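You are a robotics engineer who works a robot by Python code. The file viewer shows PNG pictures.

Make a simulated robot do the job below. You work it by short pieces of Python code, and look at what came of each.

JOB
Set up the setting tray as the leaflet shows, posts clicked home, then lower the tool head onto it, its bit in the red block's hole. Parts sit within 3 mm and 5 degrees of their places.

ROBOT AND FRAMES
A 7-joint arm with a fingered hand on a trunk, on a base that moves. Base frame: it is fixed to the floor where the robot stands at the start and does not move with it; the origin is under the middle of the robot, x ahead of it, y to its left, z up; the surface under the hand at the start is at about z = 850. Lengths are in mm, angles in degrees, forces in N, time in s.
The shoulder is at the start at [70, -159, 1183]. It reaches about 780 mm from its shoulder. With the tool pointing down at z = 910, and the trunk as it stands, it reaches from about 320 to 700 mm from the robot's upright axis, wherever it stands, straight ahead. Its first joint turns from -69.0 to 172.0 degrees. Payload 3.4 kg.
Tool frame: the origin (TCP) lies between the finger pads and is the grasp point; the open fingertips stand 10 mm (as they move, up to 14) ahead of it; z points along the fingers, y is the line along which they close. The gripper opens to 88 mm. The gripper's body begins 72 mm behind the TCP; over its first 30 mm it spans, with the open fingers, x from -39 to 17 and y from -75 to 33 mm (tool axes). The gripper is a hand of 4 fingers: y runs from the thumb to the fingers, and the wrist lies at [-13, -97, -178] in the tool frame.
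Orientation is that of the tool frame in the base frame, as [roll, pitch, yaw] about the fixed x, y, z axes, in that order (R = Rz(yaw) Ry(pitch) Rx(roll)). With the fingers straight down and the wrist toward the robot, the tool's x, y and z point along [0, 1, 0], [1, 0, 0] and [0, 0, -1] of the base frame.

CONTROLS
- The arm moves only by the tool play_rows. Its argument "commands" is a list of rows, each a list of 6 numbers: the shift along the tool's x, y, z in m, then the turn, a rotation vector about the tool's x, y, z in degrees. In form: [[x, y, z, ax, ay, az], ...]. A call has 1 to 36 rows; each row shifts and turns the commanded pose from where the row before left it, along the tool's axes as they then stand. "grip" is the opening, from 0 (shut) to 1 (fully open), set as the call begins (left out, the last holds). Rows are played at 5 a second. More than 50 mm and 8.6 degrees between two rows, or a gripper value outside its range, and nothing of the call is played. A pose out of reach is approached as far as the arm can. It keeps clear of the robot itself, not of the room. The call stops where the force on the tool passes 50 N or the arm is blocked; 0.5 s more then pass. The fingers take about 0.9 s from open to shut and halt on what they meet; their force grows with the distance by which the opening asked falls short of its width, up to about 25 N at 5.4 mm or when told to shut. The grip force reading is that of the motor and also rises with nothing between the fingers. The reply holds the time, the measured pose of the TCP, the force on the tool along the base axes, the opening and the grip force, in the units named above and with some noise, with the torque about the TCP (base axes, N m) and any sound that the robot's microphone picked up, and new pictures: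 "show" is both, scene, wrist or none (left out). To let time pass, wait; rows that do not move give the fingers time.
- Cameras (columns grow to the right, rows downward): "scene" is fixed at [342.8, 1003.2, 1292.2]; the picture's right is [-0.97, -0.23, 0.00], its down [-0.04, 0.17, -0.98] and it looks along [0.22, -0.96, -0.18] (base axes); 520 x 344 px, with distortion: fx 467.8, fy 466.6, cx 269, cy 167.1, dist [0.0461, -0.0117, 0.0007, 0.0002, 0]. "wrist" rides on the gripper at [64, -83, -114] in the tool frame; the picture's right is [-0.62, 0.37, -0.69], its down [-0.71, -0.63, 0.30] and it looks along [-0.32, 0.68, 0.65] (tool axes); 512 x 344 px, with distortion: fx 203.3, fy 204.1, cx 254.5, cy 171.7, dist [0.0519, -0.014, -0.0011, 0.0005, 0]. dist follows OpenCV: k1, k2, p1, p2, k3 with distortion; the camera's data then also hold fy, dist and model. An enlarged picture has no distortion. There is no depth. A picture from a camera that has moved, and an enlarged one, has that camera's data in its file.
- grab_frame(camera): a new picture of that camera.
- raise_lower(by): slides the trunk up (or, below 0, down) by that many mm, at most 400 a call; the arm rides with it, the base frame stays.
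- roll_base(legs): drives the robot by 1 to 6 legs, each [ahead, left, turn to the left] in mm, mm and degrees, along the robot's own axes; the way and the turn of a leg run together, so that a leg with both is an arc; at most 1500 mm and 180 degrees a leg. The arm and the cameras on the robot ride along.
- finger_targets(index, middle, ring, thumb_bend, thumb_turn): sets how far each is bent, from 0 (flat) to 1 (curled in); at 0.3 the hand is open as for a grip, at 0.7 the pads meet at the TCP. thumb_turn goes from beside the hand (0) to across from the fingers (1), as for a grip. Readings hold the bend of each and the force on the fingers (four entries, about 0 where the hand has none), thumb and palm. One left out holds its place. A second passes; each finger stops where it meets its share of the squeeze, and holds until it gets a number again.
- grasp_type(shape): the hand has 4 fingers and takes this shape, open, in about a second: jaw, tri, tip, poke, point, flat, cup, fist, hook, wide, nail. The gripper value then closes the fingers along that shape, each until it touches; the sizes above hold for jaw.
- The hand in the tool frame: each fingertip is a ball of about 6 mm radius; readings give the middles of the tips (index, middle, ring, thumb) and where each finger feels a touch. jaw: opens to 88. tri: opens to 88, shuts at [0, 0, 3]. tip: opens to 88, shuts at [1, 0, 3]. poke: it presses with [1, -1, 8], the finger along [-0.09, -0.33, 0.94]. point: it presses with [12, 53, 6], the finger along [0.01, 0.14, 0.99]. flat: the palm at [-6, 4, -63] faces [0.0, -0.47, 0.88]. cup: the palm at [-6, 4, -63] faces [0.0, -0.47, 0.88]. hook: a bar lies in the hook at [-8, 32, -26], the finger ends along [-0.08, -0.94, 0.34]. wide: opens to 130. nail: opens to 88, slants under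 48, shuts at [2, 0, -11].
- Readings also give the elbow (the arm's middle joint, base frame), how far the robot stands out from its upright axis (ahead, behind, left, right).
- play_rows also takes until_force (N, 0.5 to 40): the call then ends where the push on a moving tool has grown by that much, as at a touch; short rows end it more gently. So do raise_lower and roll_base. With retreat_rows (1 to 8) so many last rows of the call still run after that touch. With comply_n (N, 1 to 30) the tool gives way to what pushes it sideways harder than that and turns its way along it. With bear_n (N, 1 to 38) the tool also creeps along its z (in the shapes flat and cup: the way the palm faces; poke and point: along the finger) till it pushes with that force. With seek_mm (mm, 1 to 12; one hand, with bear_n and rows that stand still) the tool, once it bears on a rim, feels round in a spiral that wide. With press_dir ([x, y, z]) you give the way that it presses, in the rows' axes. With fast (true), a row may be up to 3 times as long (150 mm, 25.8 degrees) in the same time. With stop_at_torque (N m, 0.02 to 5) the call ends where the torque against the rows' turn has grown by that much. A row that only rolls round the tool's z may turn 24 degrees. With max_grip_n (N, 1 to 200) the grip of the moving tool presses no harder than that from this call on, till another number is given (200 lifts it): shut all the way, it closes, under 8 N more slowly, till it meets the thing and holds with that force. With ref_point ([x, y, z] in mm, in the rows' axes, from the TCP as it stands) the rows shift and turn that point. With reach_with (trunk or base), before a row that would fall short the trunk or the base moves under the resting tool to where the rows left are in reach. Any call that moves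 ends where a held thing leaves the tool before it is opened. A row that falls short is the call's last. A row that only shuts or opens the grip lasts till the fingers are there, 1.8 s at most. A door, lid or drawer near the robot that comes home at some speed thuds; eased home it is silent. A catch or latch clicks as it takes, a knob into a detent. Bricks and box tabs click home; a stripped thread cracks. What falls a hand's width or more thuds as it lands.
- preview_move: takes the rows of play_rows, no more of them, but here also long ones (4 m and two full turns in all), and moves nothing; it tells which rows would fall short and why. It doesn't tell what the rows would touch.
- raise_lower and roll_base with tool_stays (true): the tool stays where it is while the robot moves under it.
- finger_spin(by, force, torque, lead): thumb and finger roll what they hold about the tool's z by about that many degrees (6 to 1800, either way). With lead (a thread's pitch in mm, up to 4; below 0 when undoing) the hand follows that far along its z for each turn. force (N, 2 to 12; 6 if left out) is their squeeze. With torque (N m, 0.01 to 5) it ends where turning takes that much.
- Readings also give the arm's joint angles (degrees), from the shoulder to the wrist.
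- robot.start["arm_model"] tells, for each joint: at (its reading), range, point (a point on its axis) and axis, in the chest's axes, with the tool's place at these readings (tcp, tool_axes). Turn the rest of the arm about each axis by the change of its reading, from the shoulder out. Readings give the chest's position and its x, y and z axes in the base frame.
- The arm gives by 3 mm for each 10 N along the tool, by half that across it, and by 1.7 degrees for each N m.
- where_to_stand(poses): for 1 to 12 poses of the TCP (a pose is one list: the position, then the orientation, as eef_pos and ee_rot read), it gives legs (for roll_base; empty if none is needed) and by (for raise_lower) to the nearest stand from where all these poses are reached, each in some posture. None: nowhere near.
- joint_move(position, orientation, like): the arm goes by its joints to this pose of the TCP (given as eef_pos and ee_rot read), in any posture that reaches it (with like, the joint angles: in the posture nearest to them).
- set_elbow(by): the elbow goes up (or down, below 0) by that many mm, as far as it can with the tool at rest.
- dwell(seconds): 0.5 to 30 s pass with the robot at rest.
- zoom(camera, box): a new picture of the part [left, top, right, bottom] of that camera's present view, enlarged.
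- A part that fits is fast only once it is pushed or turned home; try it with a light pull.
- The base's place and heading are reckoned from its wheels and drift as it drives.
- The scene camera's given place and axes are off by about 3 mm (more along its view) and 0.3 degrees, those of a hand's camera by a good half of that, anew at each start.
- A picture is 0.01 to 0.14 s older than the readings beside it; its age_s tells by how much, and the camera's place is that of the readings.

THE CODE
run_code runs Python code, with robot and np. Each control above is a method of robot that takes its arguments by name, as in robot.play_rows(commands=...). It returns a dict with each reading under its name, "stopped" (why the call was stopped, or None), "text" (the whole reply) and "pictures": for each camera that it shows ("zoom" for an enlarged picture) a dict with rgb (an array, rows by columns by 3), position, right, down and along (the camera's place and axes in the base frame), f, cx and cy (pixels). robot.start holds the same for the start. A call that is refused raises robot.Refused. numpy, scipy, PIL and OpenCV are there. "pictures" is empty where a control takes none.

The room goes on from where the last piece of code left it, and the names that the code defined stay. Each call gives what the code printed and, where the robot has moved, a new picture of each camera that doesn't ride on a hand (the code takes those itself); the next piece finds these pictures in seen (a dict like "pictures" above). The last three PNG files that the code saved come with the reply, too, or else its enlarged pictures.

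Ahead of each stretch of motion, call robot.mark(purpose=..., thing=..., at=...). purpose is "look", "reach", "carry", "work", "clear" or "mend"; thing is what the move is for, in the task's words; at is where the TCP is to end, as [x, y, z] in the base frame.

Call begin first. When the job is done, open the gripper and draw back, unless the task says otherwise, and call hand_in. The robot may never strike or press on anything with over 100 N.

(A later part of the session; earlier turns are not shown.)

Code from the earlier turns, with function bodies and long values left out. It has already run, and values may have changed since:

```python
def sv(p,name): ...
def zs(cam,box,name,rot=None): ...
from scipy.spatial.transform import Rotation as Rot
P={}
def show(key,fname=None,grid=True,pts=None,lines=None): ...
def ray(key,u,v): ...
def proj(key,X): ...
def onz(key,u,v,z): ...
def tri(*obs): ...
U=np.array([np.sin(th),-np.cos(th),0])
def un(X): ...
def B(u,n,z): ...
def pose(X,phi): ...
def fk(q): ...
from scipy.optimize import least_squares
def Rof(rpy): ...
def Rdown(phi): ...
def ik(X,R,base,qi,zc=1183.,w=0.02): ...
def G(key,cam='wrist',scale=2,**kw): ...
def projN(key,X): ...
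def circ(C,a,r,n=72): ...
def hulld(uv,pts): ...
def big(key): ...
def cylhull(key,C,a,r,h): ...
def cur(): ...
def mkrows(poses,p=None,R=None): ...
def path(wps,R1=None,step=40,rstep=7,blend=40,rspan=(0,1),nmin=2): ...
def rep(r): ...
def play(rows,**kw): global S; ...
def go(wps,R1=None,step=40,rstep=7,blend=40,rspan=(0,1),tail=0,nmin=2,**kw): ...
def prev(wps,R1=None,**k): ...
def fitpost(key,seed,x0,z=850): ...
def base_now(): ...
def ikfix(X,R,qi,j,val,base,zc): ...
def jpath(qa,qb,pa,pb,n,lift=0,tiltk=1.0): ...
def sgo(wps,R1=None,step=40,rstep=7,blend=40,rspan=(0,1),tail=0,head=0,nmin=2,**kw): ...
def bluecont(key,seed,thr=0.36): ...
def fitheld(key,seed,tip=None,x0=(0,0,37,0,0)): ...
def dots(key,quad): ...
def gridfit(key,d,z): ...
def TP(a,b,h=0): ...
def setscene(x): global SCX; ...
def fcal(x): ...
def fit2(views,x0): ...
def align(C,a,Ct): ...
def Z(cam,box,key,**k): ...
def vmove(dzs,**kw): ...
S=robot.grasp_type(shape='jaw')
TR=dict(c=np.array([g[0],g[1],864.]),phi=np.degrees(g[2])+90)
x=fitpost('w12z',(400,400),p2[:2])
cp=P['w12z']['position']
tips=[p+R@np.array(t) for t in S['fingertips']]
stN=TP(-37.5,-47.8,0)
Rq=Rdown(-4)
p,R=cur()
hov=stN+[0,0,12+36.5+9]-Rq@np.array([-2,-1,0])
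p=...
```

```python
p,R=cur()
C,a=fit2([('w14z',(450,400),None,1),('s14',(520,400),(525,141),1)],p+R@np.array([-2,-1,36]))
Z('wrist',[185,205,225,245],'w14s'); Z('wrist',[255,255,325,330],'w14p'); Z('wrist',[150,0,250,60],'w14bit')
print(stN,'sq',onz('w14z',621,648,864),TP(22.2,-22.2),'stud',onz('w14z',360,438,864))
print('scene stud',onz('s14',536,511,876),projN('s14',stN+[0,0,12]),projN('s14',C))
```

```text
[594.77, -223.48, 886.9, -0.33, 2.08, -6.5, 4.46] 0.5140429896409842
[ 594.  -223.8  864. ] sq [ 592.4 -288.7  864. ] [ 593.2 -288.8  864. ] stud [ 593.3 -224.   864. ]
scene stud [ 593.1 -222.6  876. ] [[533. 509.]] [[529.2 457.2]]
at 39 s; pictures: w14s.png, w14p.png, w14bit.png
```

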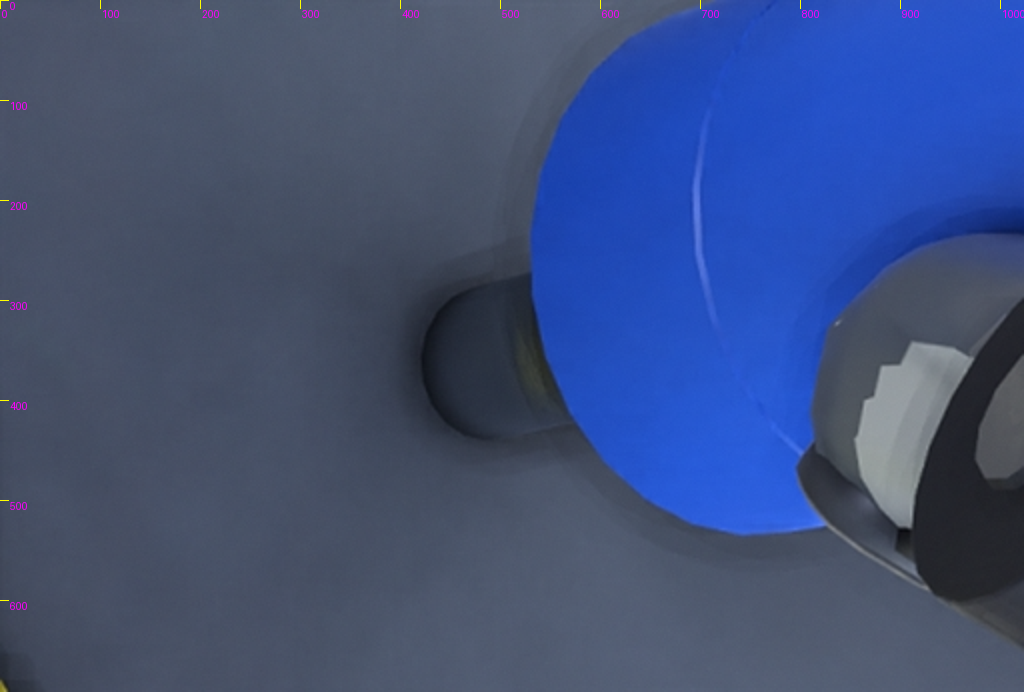

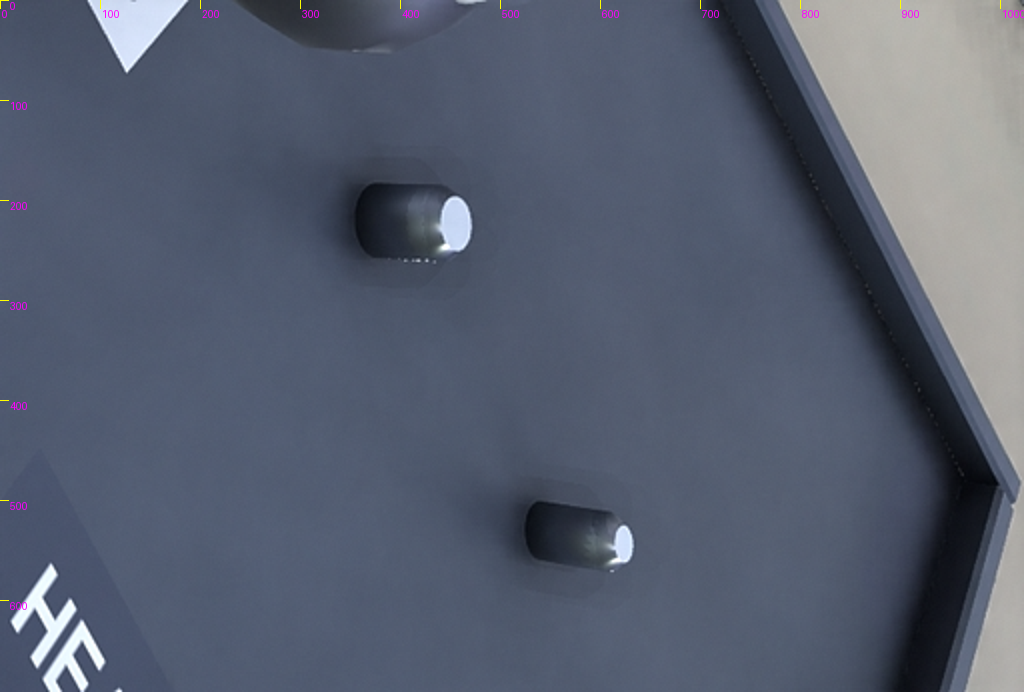

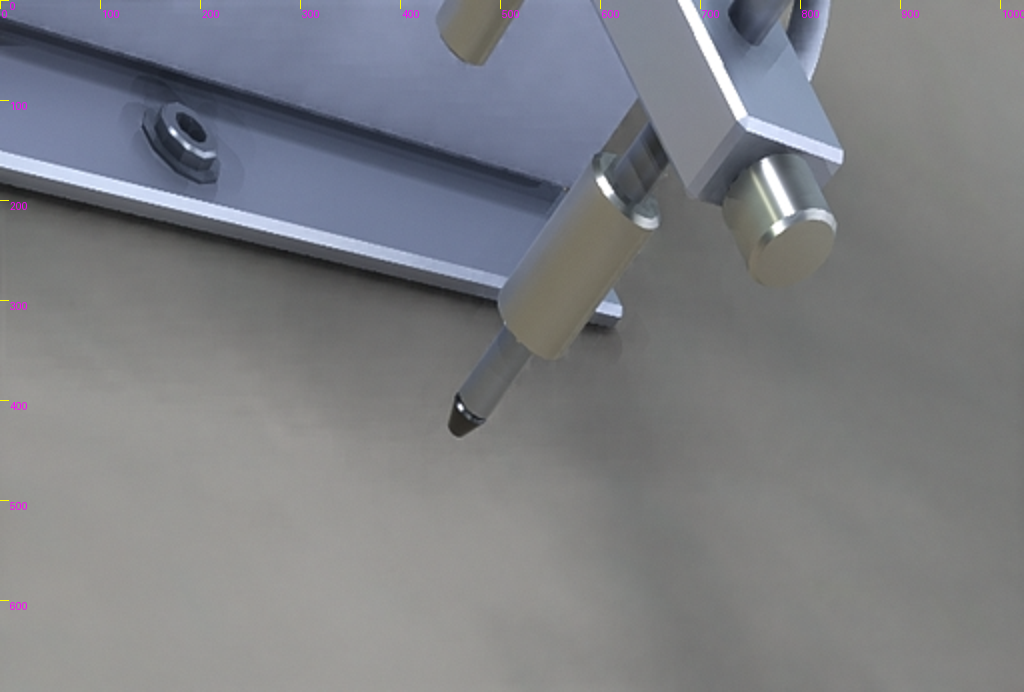

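```python
robot.mark(purpose='work',thing='post',at=[593,-221,898])
p,R=cur()
ps=[(p+np.array([-2.0*min(1,z/6),-0.6*min(1,z/6),-z]),R) for z in (3,6,9,12,15,18,21,24,27)]
play(mkrows(ps),until_force=9)
p=Z('scene',[250,196,310,246],'s15')
```

```text
t 41.4 stopped stopped in row 9: the force on the tool changed by as much as was asked; the commanded pose now lies on the row's line, as far along as the tool got pos [592.4, -218.1, 899.5] un [-43.9 629.7 899.5] rot [179.7, 0.2, 86.2] 
 F [-0.6, 3.9, 1.6] T [0.01, 0.03, 0.03] w 16.3 gf 13.1 ff [8.7, 5.9, 0.1, 0.0, 12.3, 0.0] 
 tips [[5.3, 12.7, 3.1], [-8.4, 13.9, 3.4], [-23.0, 8.6, 0.2], [0.2, -17.2, 3.6]] 
 q [107.2, 9.1, 53.9, 117.6, 52.9, 70.2, -54.7] elbow [517.6, -461.9, 1251.4]
  > touch: [[2.6, 10.6, 3.8], [-8.1, 10.6, 3.3], -, [0.1, -12.4, 3.3]]
  > joints allow a turn about the tool's z of: [270.0, -250.0]
  > heard: snap
  > stopped in row 9: the force on the tool changed by as much as was asked; the commanded pose now lies on the row's line, as far along as the tool got
at 41 s; pictures: scene, s15.png
```

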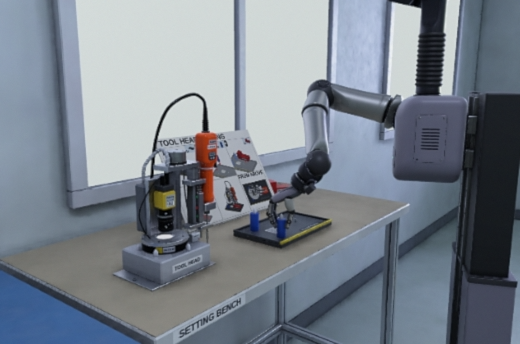

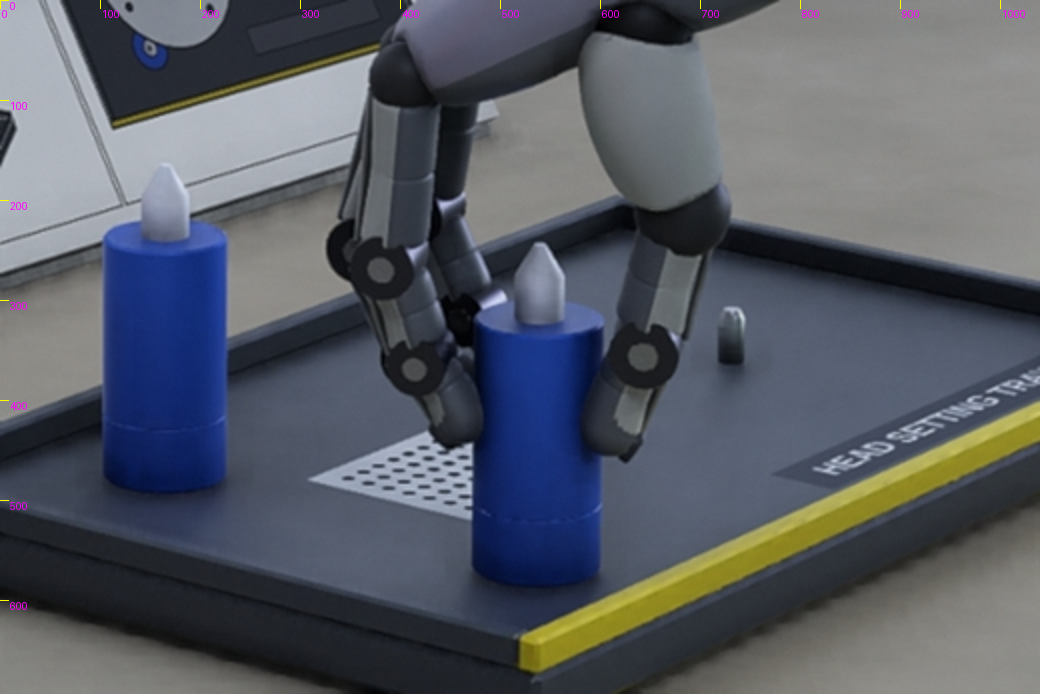

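```python
p,R=cur()
play(mkrows([(p+np.array([0,1.5,z]),R) for z in (-2,-3.5,-3.5,-3.5)]))
p=Z('scene',[250,196,310,246],'s16')
vmove([2.5,5.3,5.3,5.3])
p=Z('scene',[250,196,310,246],'s17')
```

```text
t 42.2 stopped None pos [592.6, -219.1, 899.6] un [-43.1 630.3 899.6] rot [179.9, 0.1, 86.2] 
 F [0.3, 1.3, 9.0] T [-0.02, -0.02, 0.04] w 16.3 gf 13.5 ff [8.3, 6.9, 0.0, 0.0, 12.7, 0.0] 
 tips [[5.3, 12.7, 3.1], [-8.4, 13.9, 3.4], [-23.0, 8.6, 0.2], [0.2, -17.2, 3.6]] 
 q [107.0, 8.9, 53.9, 117.2, 53.1, 70.0, -54.9] elbow [516.0, -456.2, 1250.7]
  > mean force: [-0.22, 1.65, 8.19]
  > touch: [[2.7, 9.4, 3.5], [-8.6, 11.1, 3.6], -, [0.8, -12.6, 3.1]]
  > joints allow a turn about the tool's z of: [270.0, -250.0]
t 43.1 stopped None pos [592.9, -217.1, 899.4] un [-45.  629.8 899.4] rot [-179.8, 0.1, 86.3] 
 F [-0.4, 3.2, 0.5] T [0.0, 0.01, 0.01] w 16.3 gf 13.5 ff [7.9, 5.5, 0.1, 0.0, 12.3, 0.0] 
 tips [[5.3, 12.7, 3.1], [-8.9, 14.5, 3.9], [-23.0, 8.6, 0.2], [0.2, -17.2, 3.6]] 
 q [107.3, 9.1, 54.0, 117.3, 53.6, 69.8, -55.3] elbow [514.2, -460.8, 1250.1]
  > mean force: [-1.15, 2.74, 1.24]
  > touch: [[3.9, 11.0, 2.9], [-8.3, 10.4, 3.3], -, [-0.7, -13.9, 2.7]]
  > joints allow a turn about the tool's z of: [270.0, -250.0]
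at 43 s; pictures: scene, s16.png, s17.png
```

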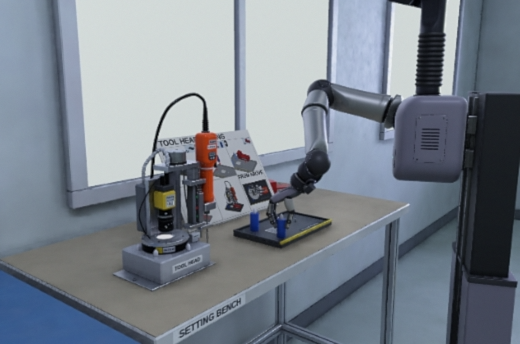

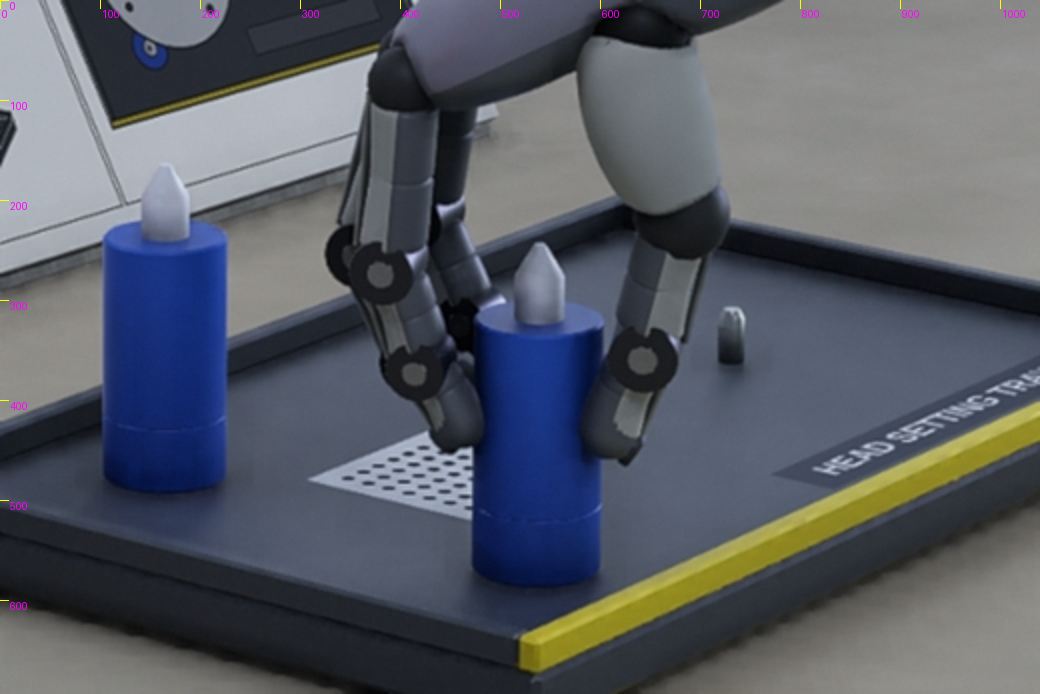

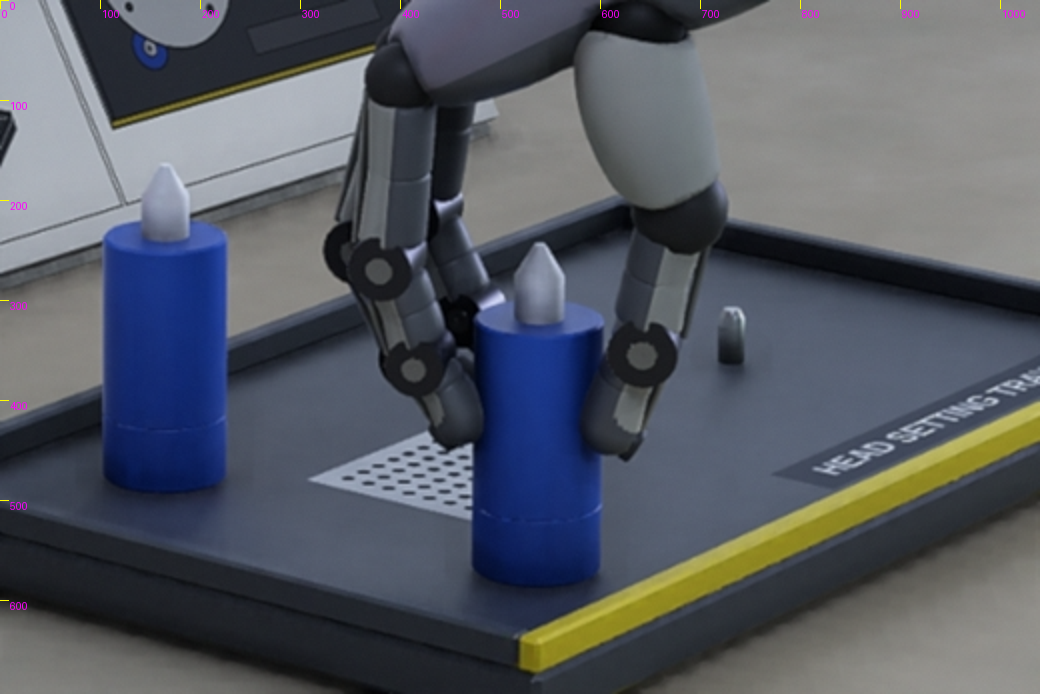

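```python
vmove([2,3.2,3.2,3.2])
p=Z('scene',[250,196,310,246],'s17')
```

```text
t 44.0 stopped None pos [593.2, -217.7, 900.8] un [-44.6 630.3 900.8] rot [-179.7, 0.2, 86.3] 
 F [-1.8, 2.3, -7.3] T [0.01, 0.01, 0.02] w 15.9 gf 13.3 ff [6.2, 5.0, 0.1, 0.0, 11.9, 0.0] 
 tips [[5.3, 12.7, 3.1], [-8.9, 14.5, 3.9], [-23.0, 8.6, 0.2], [0.2, -17.2, 3.6]] 
 q [107.5, 9.2, 54.1, 117.5, 53.9, 69.8, -55.4] elbow [518.0, -459.9, 1256.3]
  > mean force: [-1.71, 2.97, -6.19]
  > touch: [[4.3, 9.3, 2.9], [-8.3, 11.8, 4.4], -, [0.4, -14.4, 3.7]]
  > joints allow a turn about the tool's z of: [270.0, -250.0]
at 44 s; pictures: scene, s17.png
```

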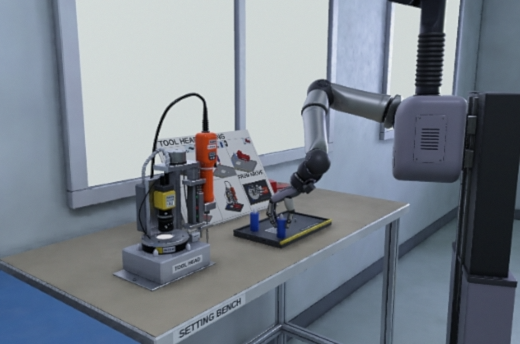

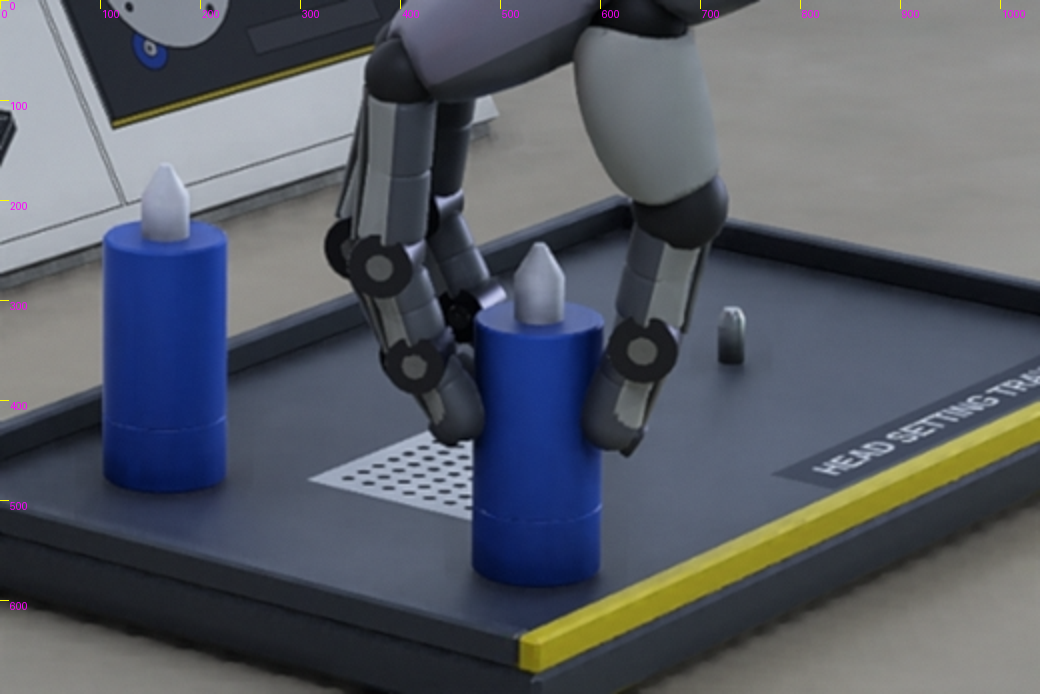

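```python
bL=np.array([746.7,-742.3,850]); be=np.array([-0.716,-0.698,0]); bm=np.array([0.698,-0.716,0])
gb=bL+40*be+26.6*bm; Rb_=Rdown(-45.7)
p,R=cur()
robot.mark(purpose='clear',thing='post',at=[593,-218,955])
play([[0,0,0.0015,0,0,0],[0]*6],grip=0.9)
robot.mark(purpose='reach',thing='red block',at=[float(gb[0]),float(gb[1]),868])
p,R=cur()
if sgo([p+[0,0,68],B(345,780,975),gb+[0,0,110],gb+[0,0,76]],Rb_,step=48,blend=45,rspan=(.12,.85),tail=2):
    r=G('w18'); p=Z('wrist',[150,120,330,270],'w18z')
```

```text
t 45.0 stopped None pos [594.0, -220.3, 901.7] un [-42.6 632.1 901.7] rot [-179.9, 0.2, 86.0] 
 F [0.2, 0.3, 0.0] T [0.0, 0.01, 0.01] w 50.5 gf 0.0 ff [0.0, 0.0, 0.1, 0.0, 0.1, 0.1] 
 tips [[6.2, 31.5, 3.8], [-8.9, 29.7, 4.6], [-23.4, 28.3, 1.0], [0.6, -34.4, 2.7]] 
 q [107.7, 9.4, 54.1, 117.5, 53.9, 69.8, -55.5] elbow [517.2, -460.6, 1256.0]
  > joints allow a turn about the tool's z of: [270.0, -250.0]
20 rows
t 49.8 stopped None pos [738.3, -789.8, 925.9] un [417.7 997.2 925.9] rot [-180.0, 0.0, 44.4] 
 F [0.1, 0.1, 0.2] T [0.0, -0.02, 0.01] w 79.5 gf 0.0 ff [0.1, 0.0, 0.0, 0.0, 0.0, 0.1] 
 tips [[5.4, 45.9, 3.3], [-9.1, 46.0, 2.6], [-23.1, 45.7, -0.4], [0.1, -46.0, 3.2]] 
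 q [114.8, 57.6, 28.8, 65.1, 84.2, 37.1, -116.6] elbow [406.1, -668.7, 1228.2]
  > mean force: [-0.16, 0.23, -0.04]
  > joints allow a turn about the tool's z of: [60.0, -20.0]
at 50 s; pictures: scene, w18.png, w18z.png
```

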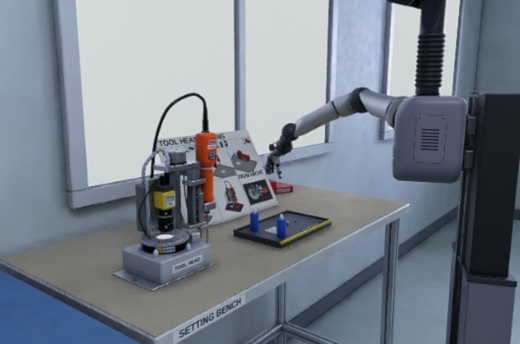

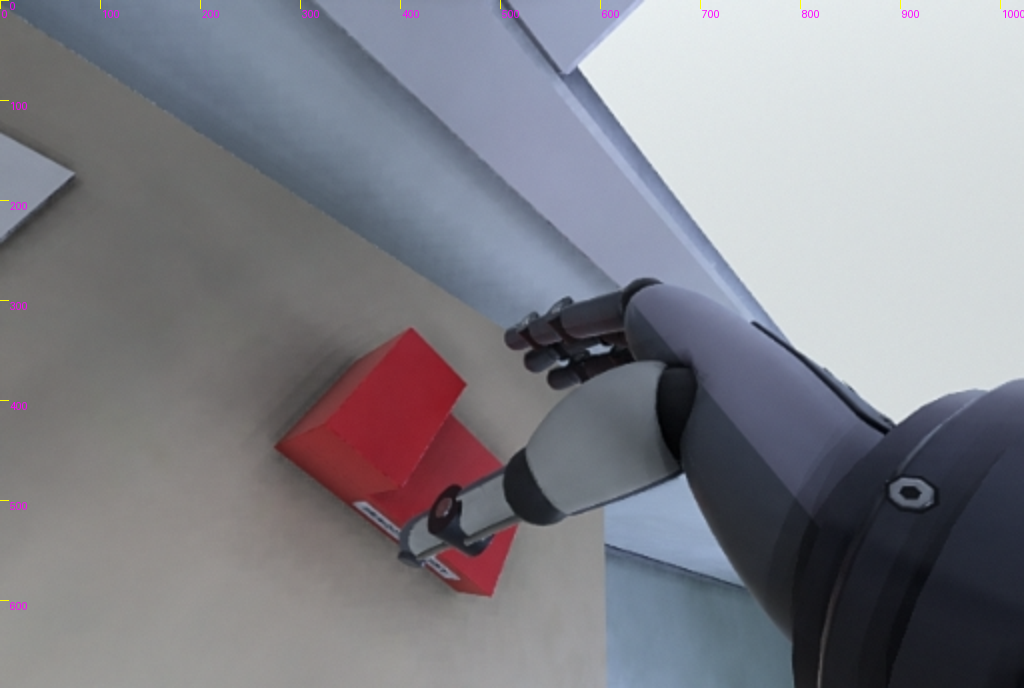

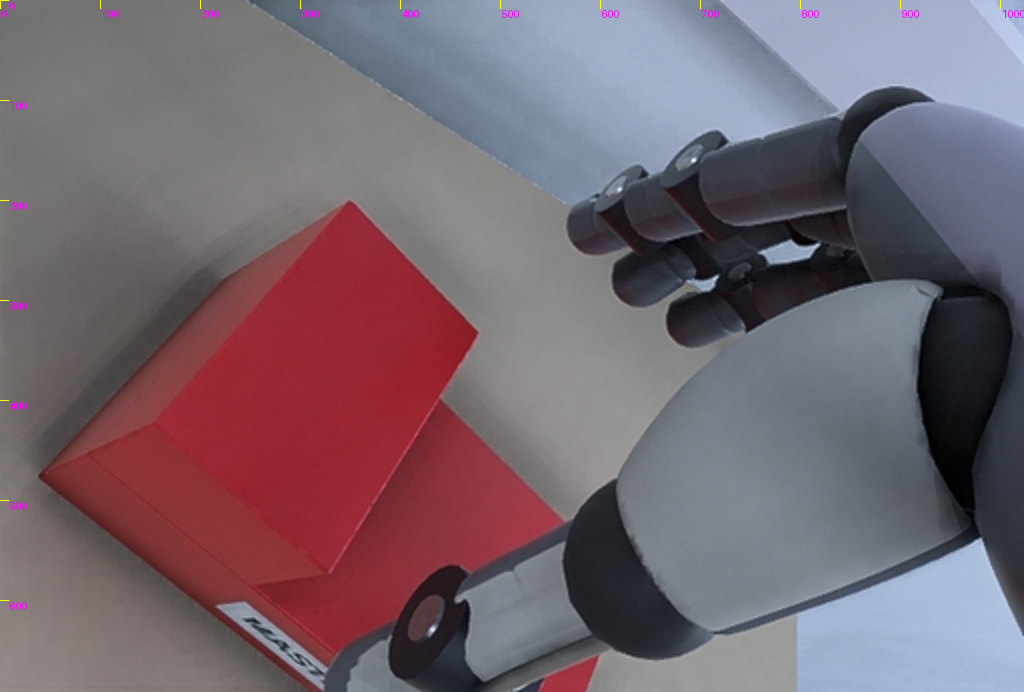

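```python
BL,BW,BS,H1,H2=113.,26.7,35.4,25.7,51.6
BV=dict(botLF=(0,-BW,0),botLB=(0,BW,0),botRF=(BL,-BW,0),botRB=(BL,BW,0),lowRF=(BL,-BW,H1),lowRB=(BL,BW,H1),inF=(BS,-BW,H1),inB=(BS,BW,H1),hiF=(BS,-BW,H2),hiB=(BS,BW,H2),hiLF=(0,-BW,H2),hiLB=(0,BW,H2),hole=(91,0,H1),midLF=(0,-BW,H1))
def blkR(phi,rx=0,ry=0): return Rot.from_euler('xyz',[rx,ry,phi-90],degrees=True).as_matrix()
def fitblk(obs,x0,free=True):
    def T_(x): return x[:3],blkR(x[3],x[4],x[5])
    def f(x):
        t,Rk=T_(x); e=[(projN(k,t+Rk@np.array(BV[n]))[0]-(u,v))*w for k,n,u,v,w in obs]
        return np.r_[np.concatenate(e),(0 if free else 30)*x[4:6]]
    s=least_squares(f,x0); print(np.round(s.x,2).tolist(),s.fun); return T_(s.x)
ob=[('w18z','botLF',39,476,1),('w18z','hiLF',156,422,1),('w18z','hiF',330,573,1),('w18z','hiB',478,332,1),('w18z','hiLB',350,201,1),('w18z','botLB',222,281,.5),('w18z','inF',254,585,.5),('w18','botRF',458,592,0),]
t_,Rk=fitblk(ob[:-1],[765,-761,850,-45.7,0,0],free=False)
p,R=cur(); print('left end in tool',R.T@(t_-p))
gb=t_+Rk@np.array([40,0,0]); phi_b=np.degrees(np.arctan2(Rk[1,1],Rk[0,1])); print(gb,phi_b)
```

```text
[765.67, -761.22, 849.07, -45.35, -0.02, -0.0] [ 0.9 -0.4 -1.1  3.  -0.9 -1.3  0.6  0.1  1.2 -0.8  1.2 -1.2 -1.2 -1.1
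 -0.6 -0. ]
left end in tool [39.6 -1.3 76.8]
[ 737.2 -789.3  849.1] -45.346237522774494
at 50 s; pictures: none, as the robot has not moved
```

```python
Rb_=Rdown(-45.4)
robot.mark(purpose='reach',thing='red block',at=[737,-789,869])
sgo([gb+[0,0,20.5]],Rb_,step=22,tail=1)
play([[0]*6]*5,grip=0.0,max_grip_n=18)
r=G('w19'); p=Z('wrist',[170,130,350,290],'w19z')
```

```text
6 rows
t 51.5 stopped None pos [736.6, -788.0, 869.4] un [416.8 994.9 869.4] rot [-180.0, -0.1, 44.4] 
 F [0.4, 0.4, 0.1] T [-0.02, -0.03, 0.01] w 79.5 gf 0.1 ff [0.1, 0.0, 0.1, 0.0, 0.0, 0.1] 
 tips [[5.4, 45.9, 3.3], [-9.1, 46.0, 2.6], [-23.1, 45.7, -0.4], [0.1, -46.0, 3.2]] 
 q [104.8, 54.6, 28.9, 61.1, 83.2, 30.1, -111.0] elbow [419.7, -657.6, 1205.1]
  > joints allow a turn about the tool's z of: [50.0, -10.0]
t 53.8 stopped None pos [736.7, -788.3, 868.9] un [417.  995.1 868.9] rot [-180.0, 0.0, 44.4] 
 F [1.5, -1.6, -0.1] T [-0.02, 0.05, 0.03] w 46.1 gf 17.2 ff [10.2, 5.6, 2.6, 0.0, 17.2, 0.1] 
 tips [[4.8, 29.8, 2.7], [-9.9, 28.7, 2.7], [-22.9, 28.1, 0.2], [-0.3, -32.0, 2.9]] 
 q [104.8, 54.6, 28.9, 61.1, 83.3, 30.1, -111.1] elbow [418.9, -658.6, 1203.0]
  > mean force: [0.16, -0.18, -0.07]
  > touch: [[4.7, 25.0, 3.2], [-10.0, 25.0, 3.0], [-22.4, 24.7, 0.6], [-0.6, -29.3, 3.2]]
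  > joints allow a turn about the tool's z of: [50.0, -10.0]
at 54 s; pictures: scene, w19.png, w19z.png
```

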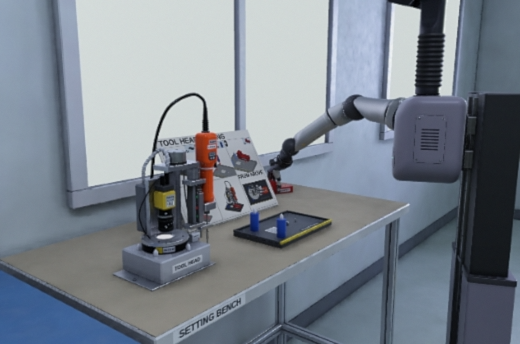

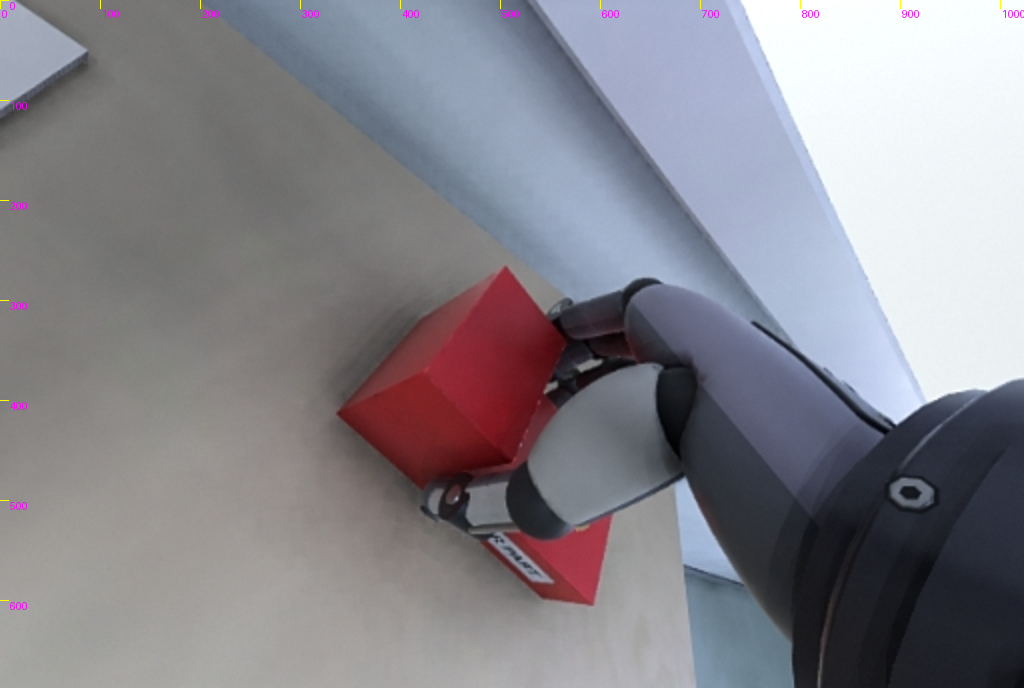

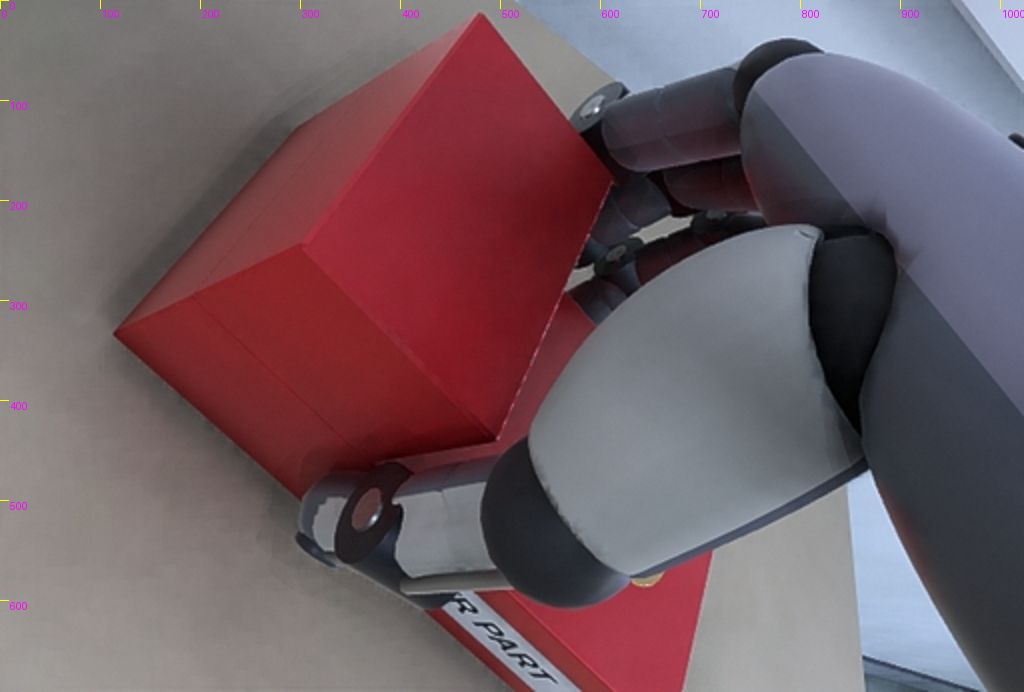

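```python
p,R=cur(); Rq=Rdown(TR['phi'])
hov=TP(83.5,1.2,12+20+8)
robot.mark(purpose='carry',thing='red block',at=[float(hov[0]),float(hov[1]),884])
if sgo([p+[-8,5,60],B(385,790,940),hov+U*25+[0,0,28],hov],Rq,step=46,blend=70,rspan=(.1,.85),tail=2):
    r=G('w20'); p=Z('wrist',[150,120,330,310],'w20z'); p=Z('scene',[256,196,326,246],'s20')
```

```text
17 rows
t 57.6 stopped None pos [590.5, -351.6, 903.6] un [ 78.6 682.7 903.6] rot [-180.0, -0.1, 66.1] 
 F [-0.9, 0.0, -5.3] T [0.04, -0.02, 0.02] w 44.8 gf 17.7 ff [9.1, 5.2, 2.6, 0.0, 16.8, 0.0] 
 tips [[4.8, 28.5, 2.4], [-9.9, 28.7, 2.7], [-22.9, 28.1, 0.2], [-0.3, -32.0, 2.9]] 
 q [111.3, 29.7, 46.2, 129.9, 50.8, 75.9, -46.3] elbow [488.3, -555.3, 1256.3]
  > mean force: [0.11, 0.35, -6.05]
  > touch: [[5.2, 25.8, 3.8], [-11.1, 25.1, 2.6], [-22.9, 24.6, 0.2], [0.1, -28.8, 2.5]]
  > joints allow a turn about the tool's z of: [260.0, -270.0]
at 58 s; pictures: scene, w20.png, w20z.png, s20.png
```

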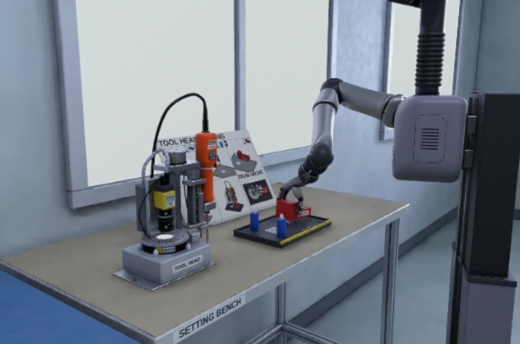

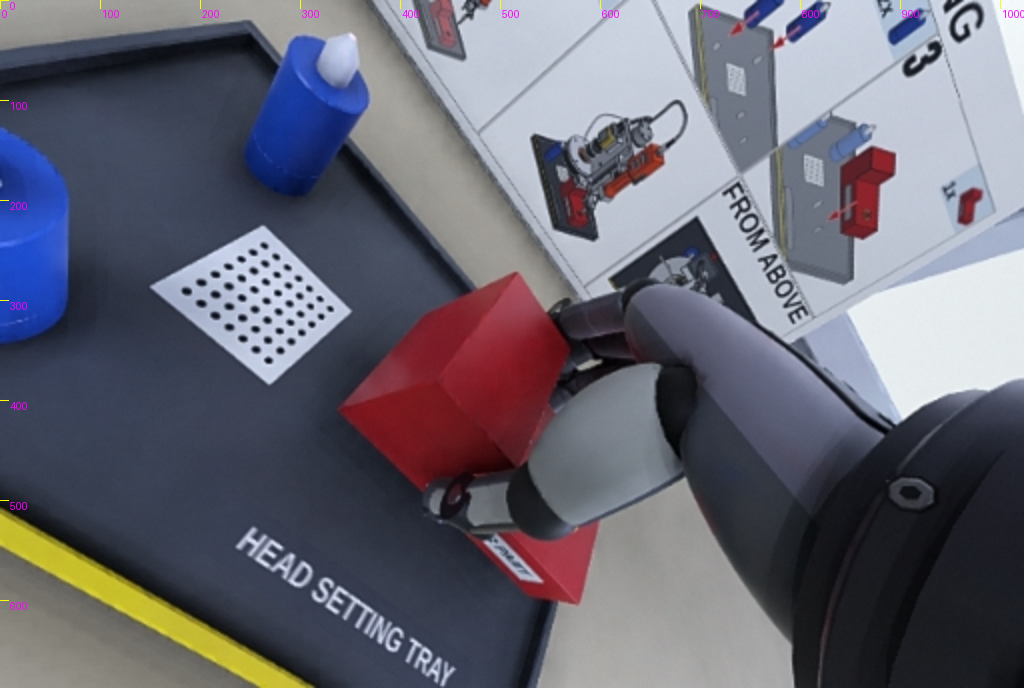

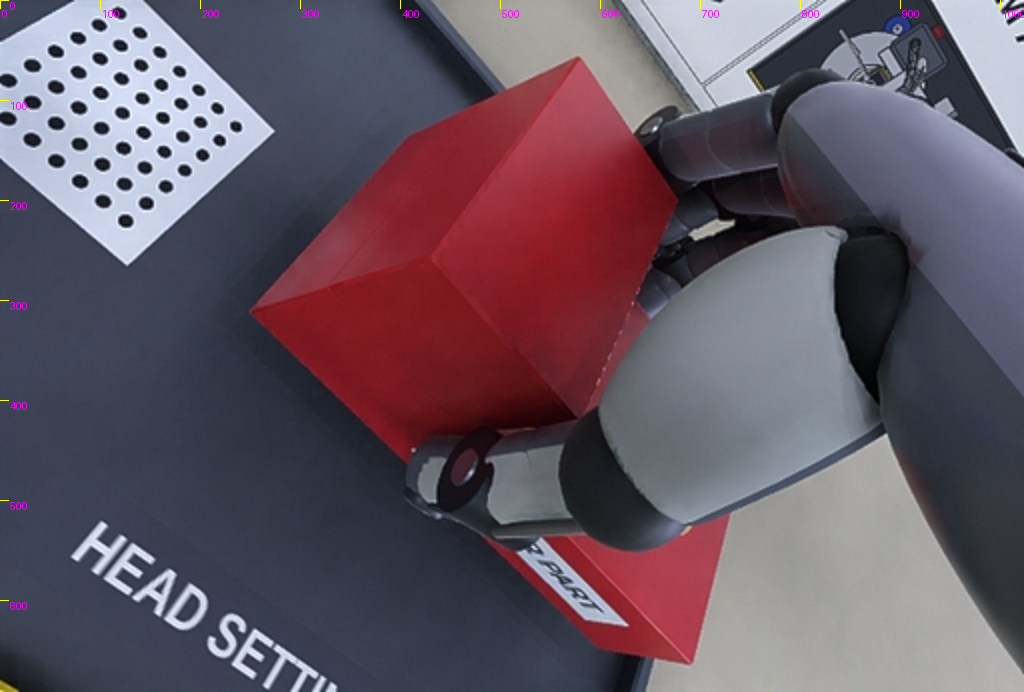

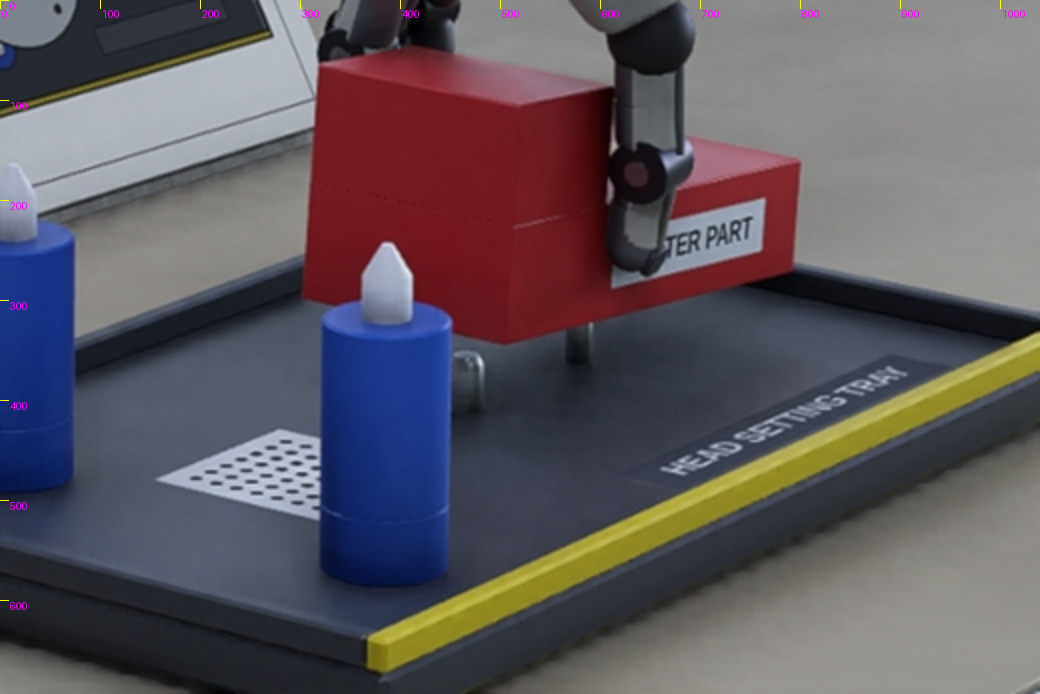

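```python
Z('wrist',[65,100,190,200],'w20t')
ob=[('w20z','botLF',250,311,1),('w20z','hiLF',432,260,1),('w20z','hiF',579,418,1),('w20z','hiB',678,201,1),('w20z','hiLB',579,56,1),('w20z','botLB',409,137,.7),('w20z','lowRF',692,663,1),('w20z','botRF',605,651,.4),
 ('s20','botLF',505,344,.7),('s20','botLB',302,298,.7),('s20','hiLB',320,64,.7),('s20','hiLF',520,106,.7),('s20','lowRF',801,160,.7),('s20','botRF',794,272,.7)]
t_,Rk=fitblk(ob[:8],list(TP(44,0,20))+[-24,0,0]); t_,Rk=fitblk(ob,list(TP(44,0,20))+[-24,0,0])
```

```text
[608.35, -317.07, 887.14, -24.74, 0.22, 4.21] [ 1.2  0.8 -0.1 -3.9 -0.1  4.8 -0.4 -1.2 -0.2  0.5 -0.2  1.2  0.5 -0.7
 -2.3 -2.2  0.   0. ]
[608.29, -316.95, 887.17, -24.85, 0.17, 4.53] [ 0.4  0.6  0.6 -2.9 -0.7  6.2 -0.8  0.4  0.5  1.8 -0.5  1.3 -2.2  0.4
 -3.4 -1.8 -1.3 -0.5  0.5  0.1 -3.   0.9 -1.8 -0.6 -2.8 -3.1 -2.9 -3.6
  0.   0. ]
at 58 s; pictures: w20t.png
```

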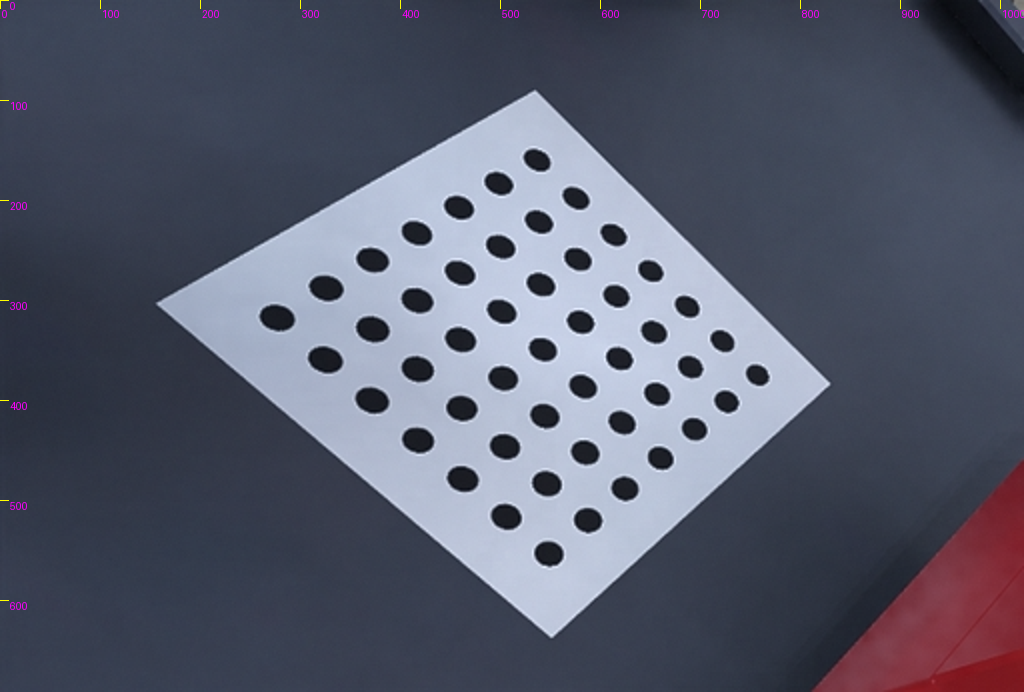

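```python
d20=dots('w20t',[(535,90),(156,303),(552,637),(831,384)]); g,_=gridfit('w20t',d20,864); gridfit('w20t',d20,865)
TR20=dict(c=np.array([g[0],g[1],864.]),phi=np.degrees(g[2])+90)
print(TR,TR20)
print('pins from w14p',onz('w14p',456,224,876),onz('w14p',624,544,876),TP(60,0,12),TP(104.1,0,12))
print('block left end now',t_,'holes',t_+Rk@[16.2,0,0],t_+Rk@[60.3,0,0])
```

```text
w20t 49 864 [ 621.9 -277.4] phi -24.02 pitch 5.3074 rms 0.015
w20t 49 865 [ 621.3 -277.3] phi -24.02 pitch 5.2733 rms 0.014
{'c': array([ 622.5, -277.5,  864. ]), 'phi': np.float64(-23.871280275235947)} {'c': array([ 621.8, -277.4,  864. ]), 'phi': np.float64(-24.02333745978315)}
pins from w14p [ 596.9 -332.5  876. ] [ 579. -373.  876.] [ 598.3 -332.3  876. ] [ 580.4 -372.7  876. ]
block left end now [ 608.3 -316.9  887.2] holes [ 601.5 -331.6  885.9] [ 583.  -371.5  882.4]
at 58 s; pictures: none, as the robot has not moved
```

```python
TR=dict(c=np.array([621.8,-277.4,864.]),phi=-24.0)
def place(t_,Rk,tt,Rt):
    p,R=cur(); dR=Rt@Rk.T; return tt+dR@(p-t_),dR@R
Rk=blkR(-24.8,0.2,4.4)
pt,Rt=place(t_,Rk,TP(43.8,0,14.5),blkR(TR['phi'])); print(pt)
sgo([pt],Rt,step=4,rstep=2,tail=2)
p=Z('wrist',[150,120,330,310],'w21z'); p=Z('scene',[256,196,326,246],'s21'); Z('wrist',[65,100,190,200],'w21t')
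```

```text
[ 587.3 -351.1  897.9]
6 rows
t 58.8 stopped None pos [585.6, -354.8, 899.0] un [ 83.6 679.6 899. ] rot [-179.5, 4.2, 66.9] 
 F [-0.5, -0.6, -5.1] T [0.02, 0.0, 0.03] w 44.9 gf 18.6 ff [9.1, 5.2, 2.6, 0.1, 16.9, 0.0] 
 tips [[4.8, 28.5, 2.4], [-8.9, 28.8, 3.2], [-24.9, 29.1, 0.1], [-0.3, -32.0, 2.9]] 
 q [111.1, 26.9, 46.2, 128.6, 54.1, 77.4, -48.7] elbow [494.8, -547.4, 1259.2]
  > mean force: [0.16, -0.43, -4.77]
  > touch: [[4.7, 26.2, 3.1], [-8.8, 24.6, 2.7], [-24.1, 24.1, -0.4], [-0.3, -28.4, 3.3]]
  > joints allow a turn about the tool's z of: [270.0, -270.0]
at 59 s; pictures: scene, w21z.png, s21.png, w21t.png
```

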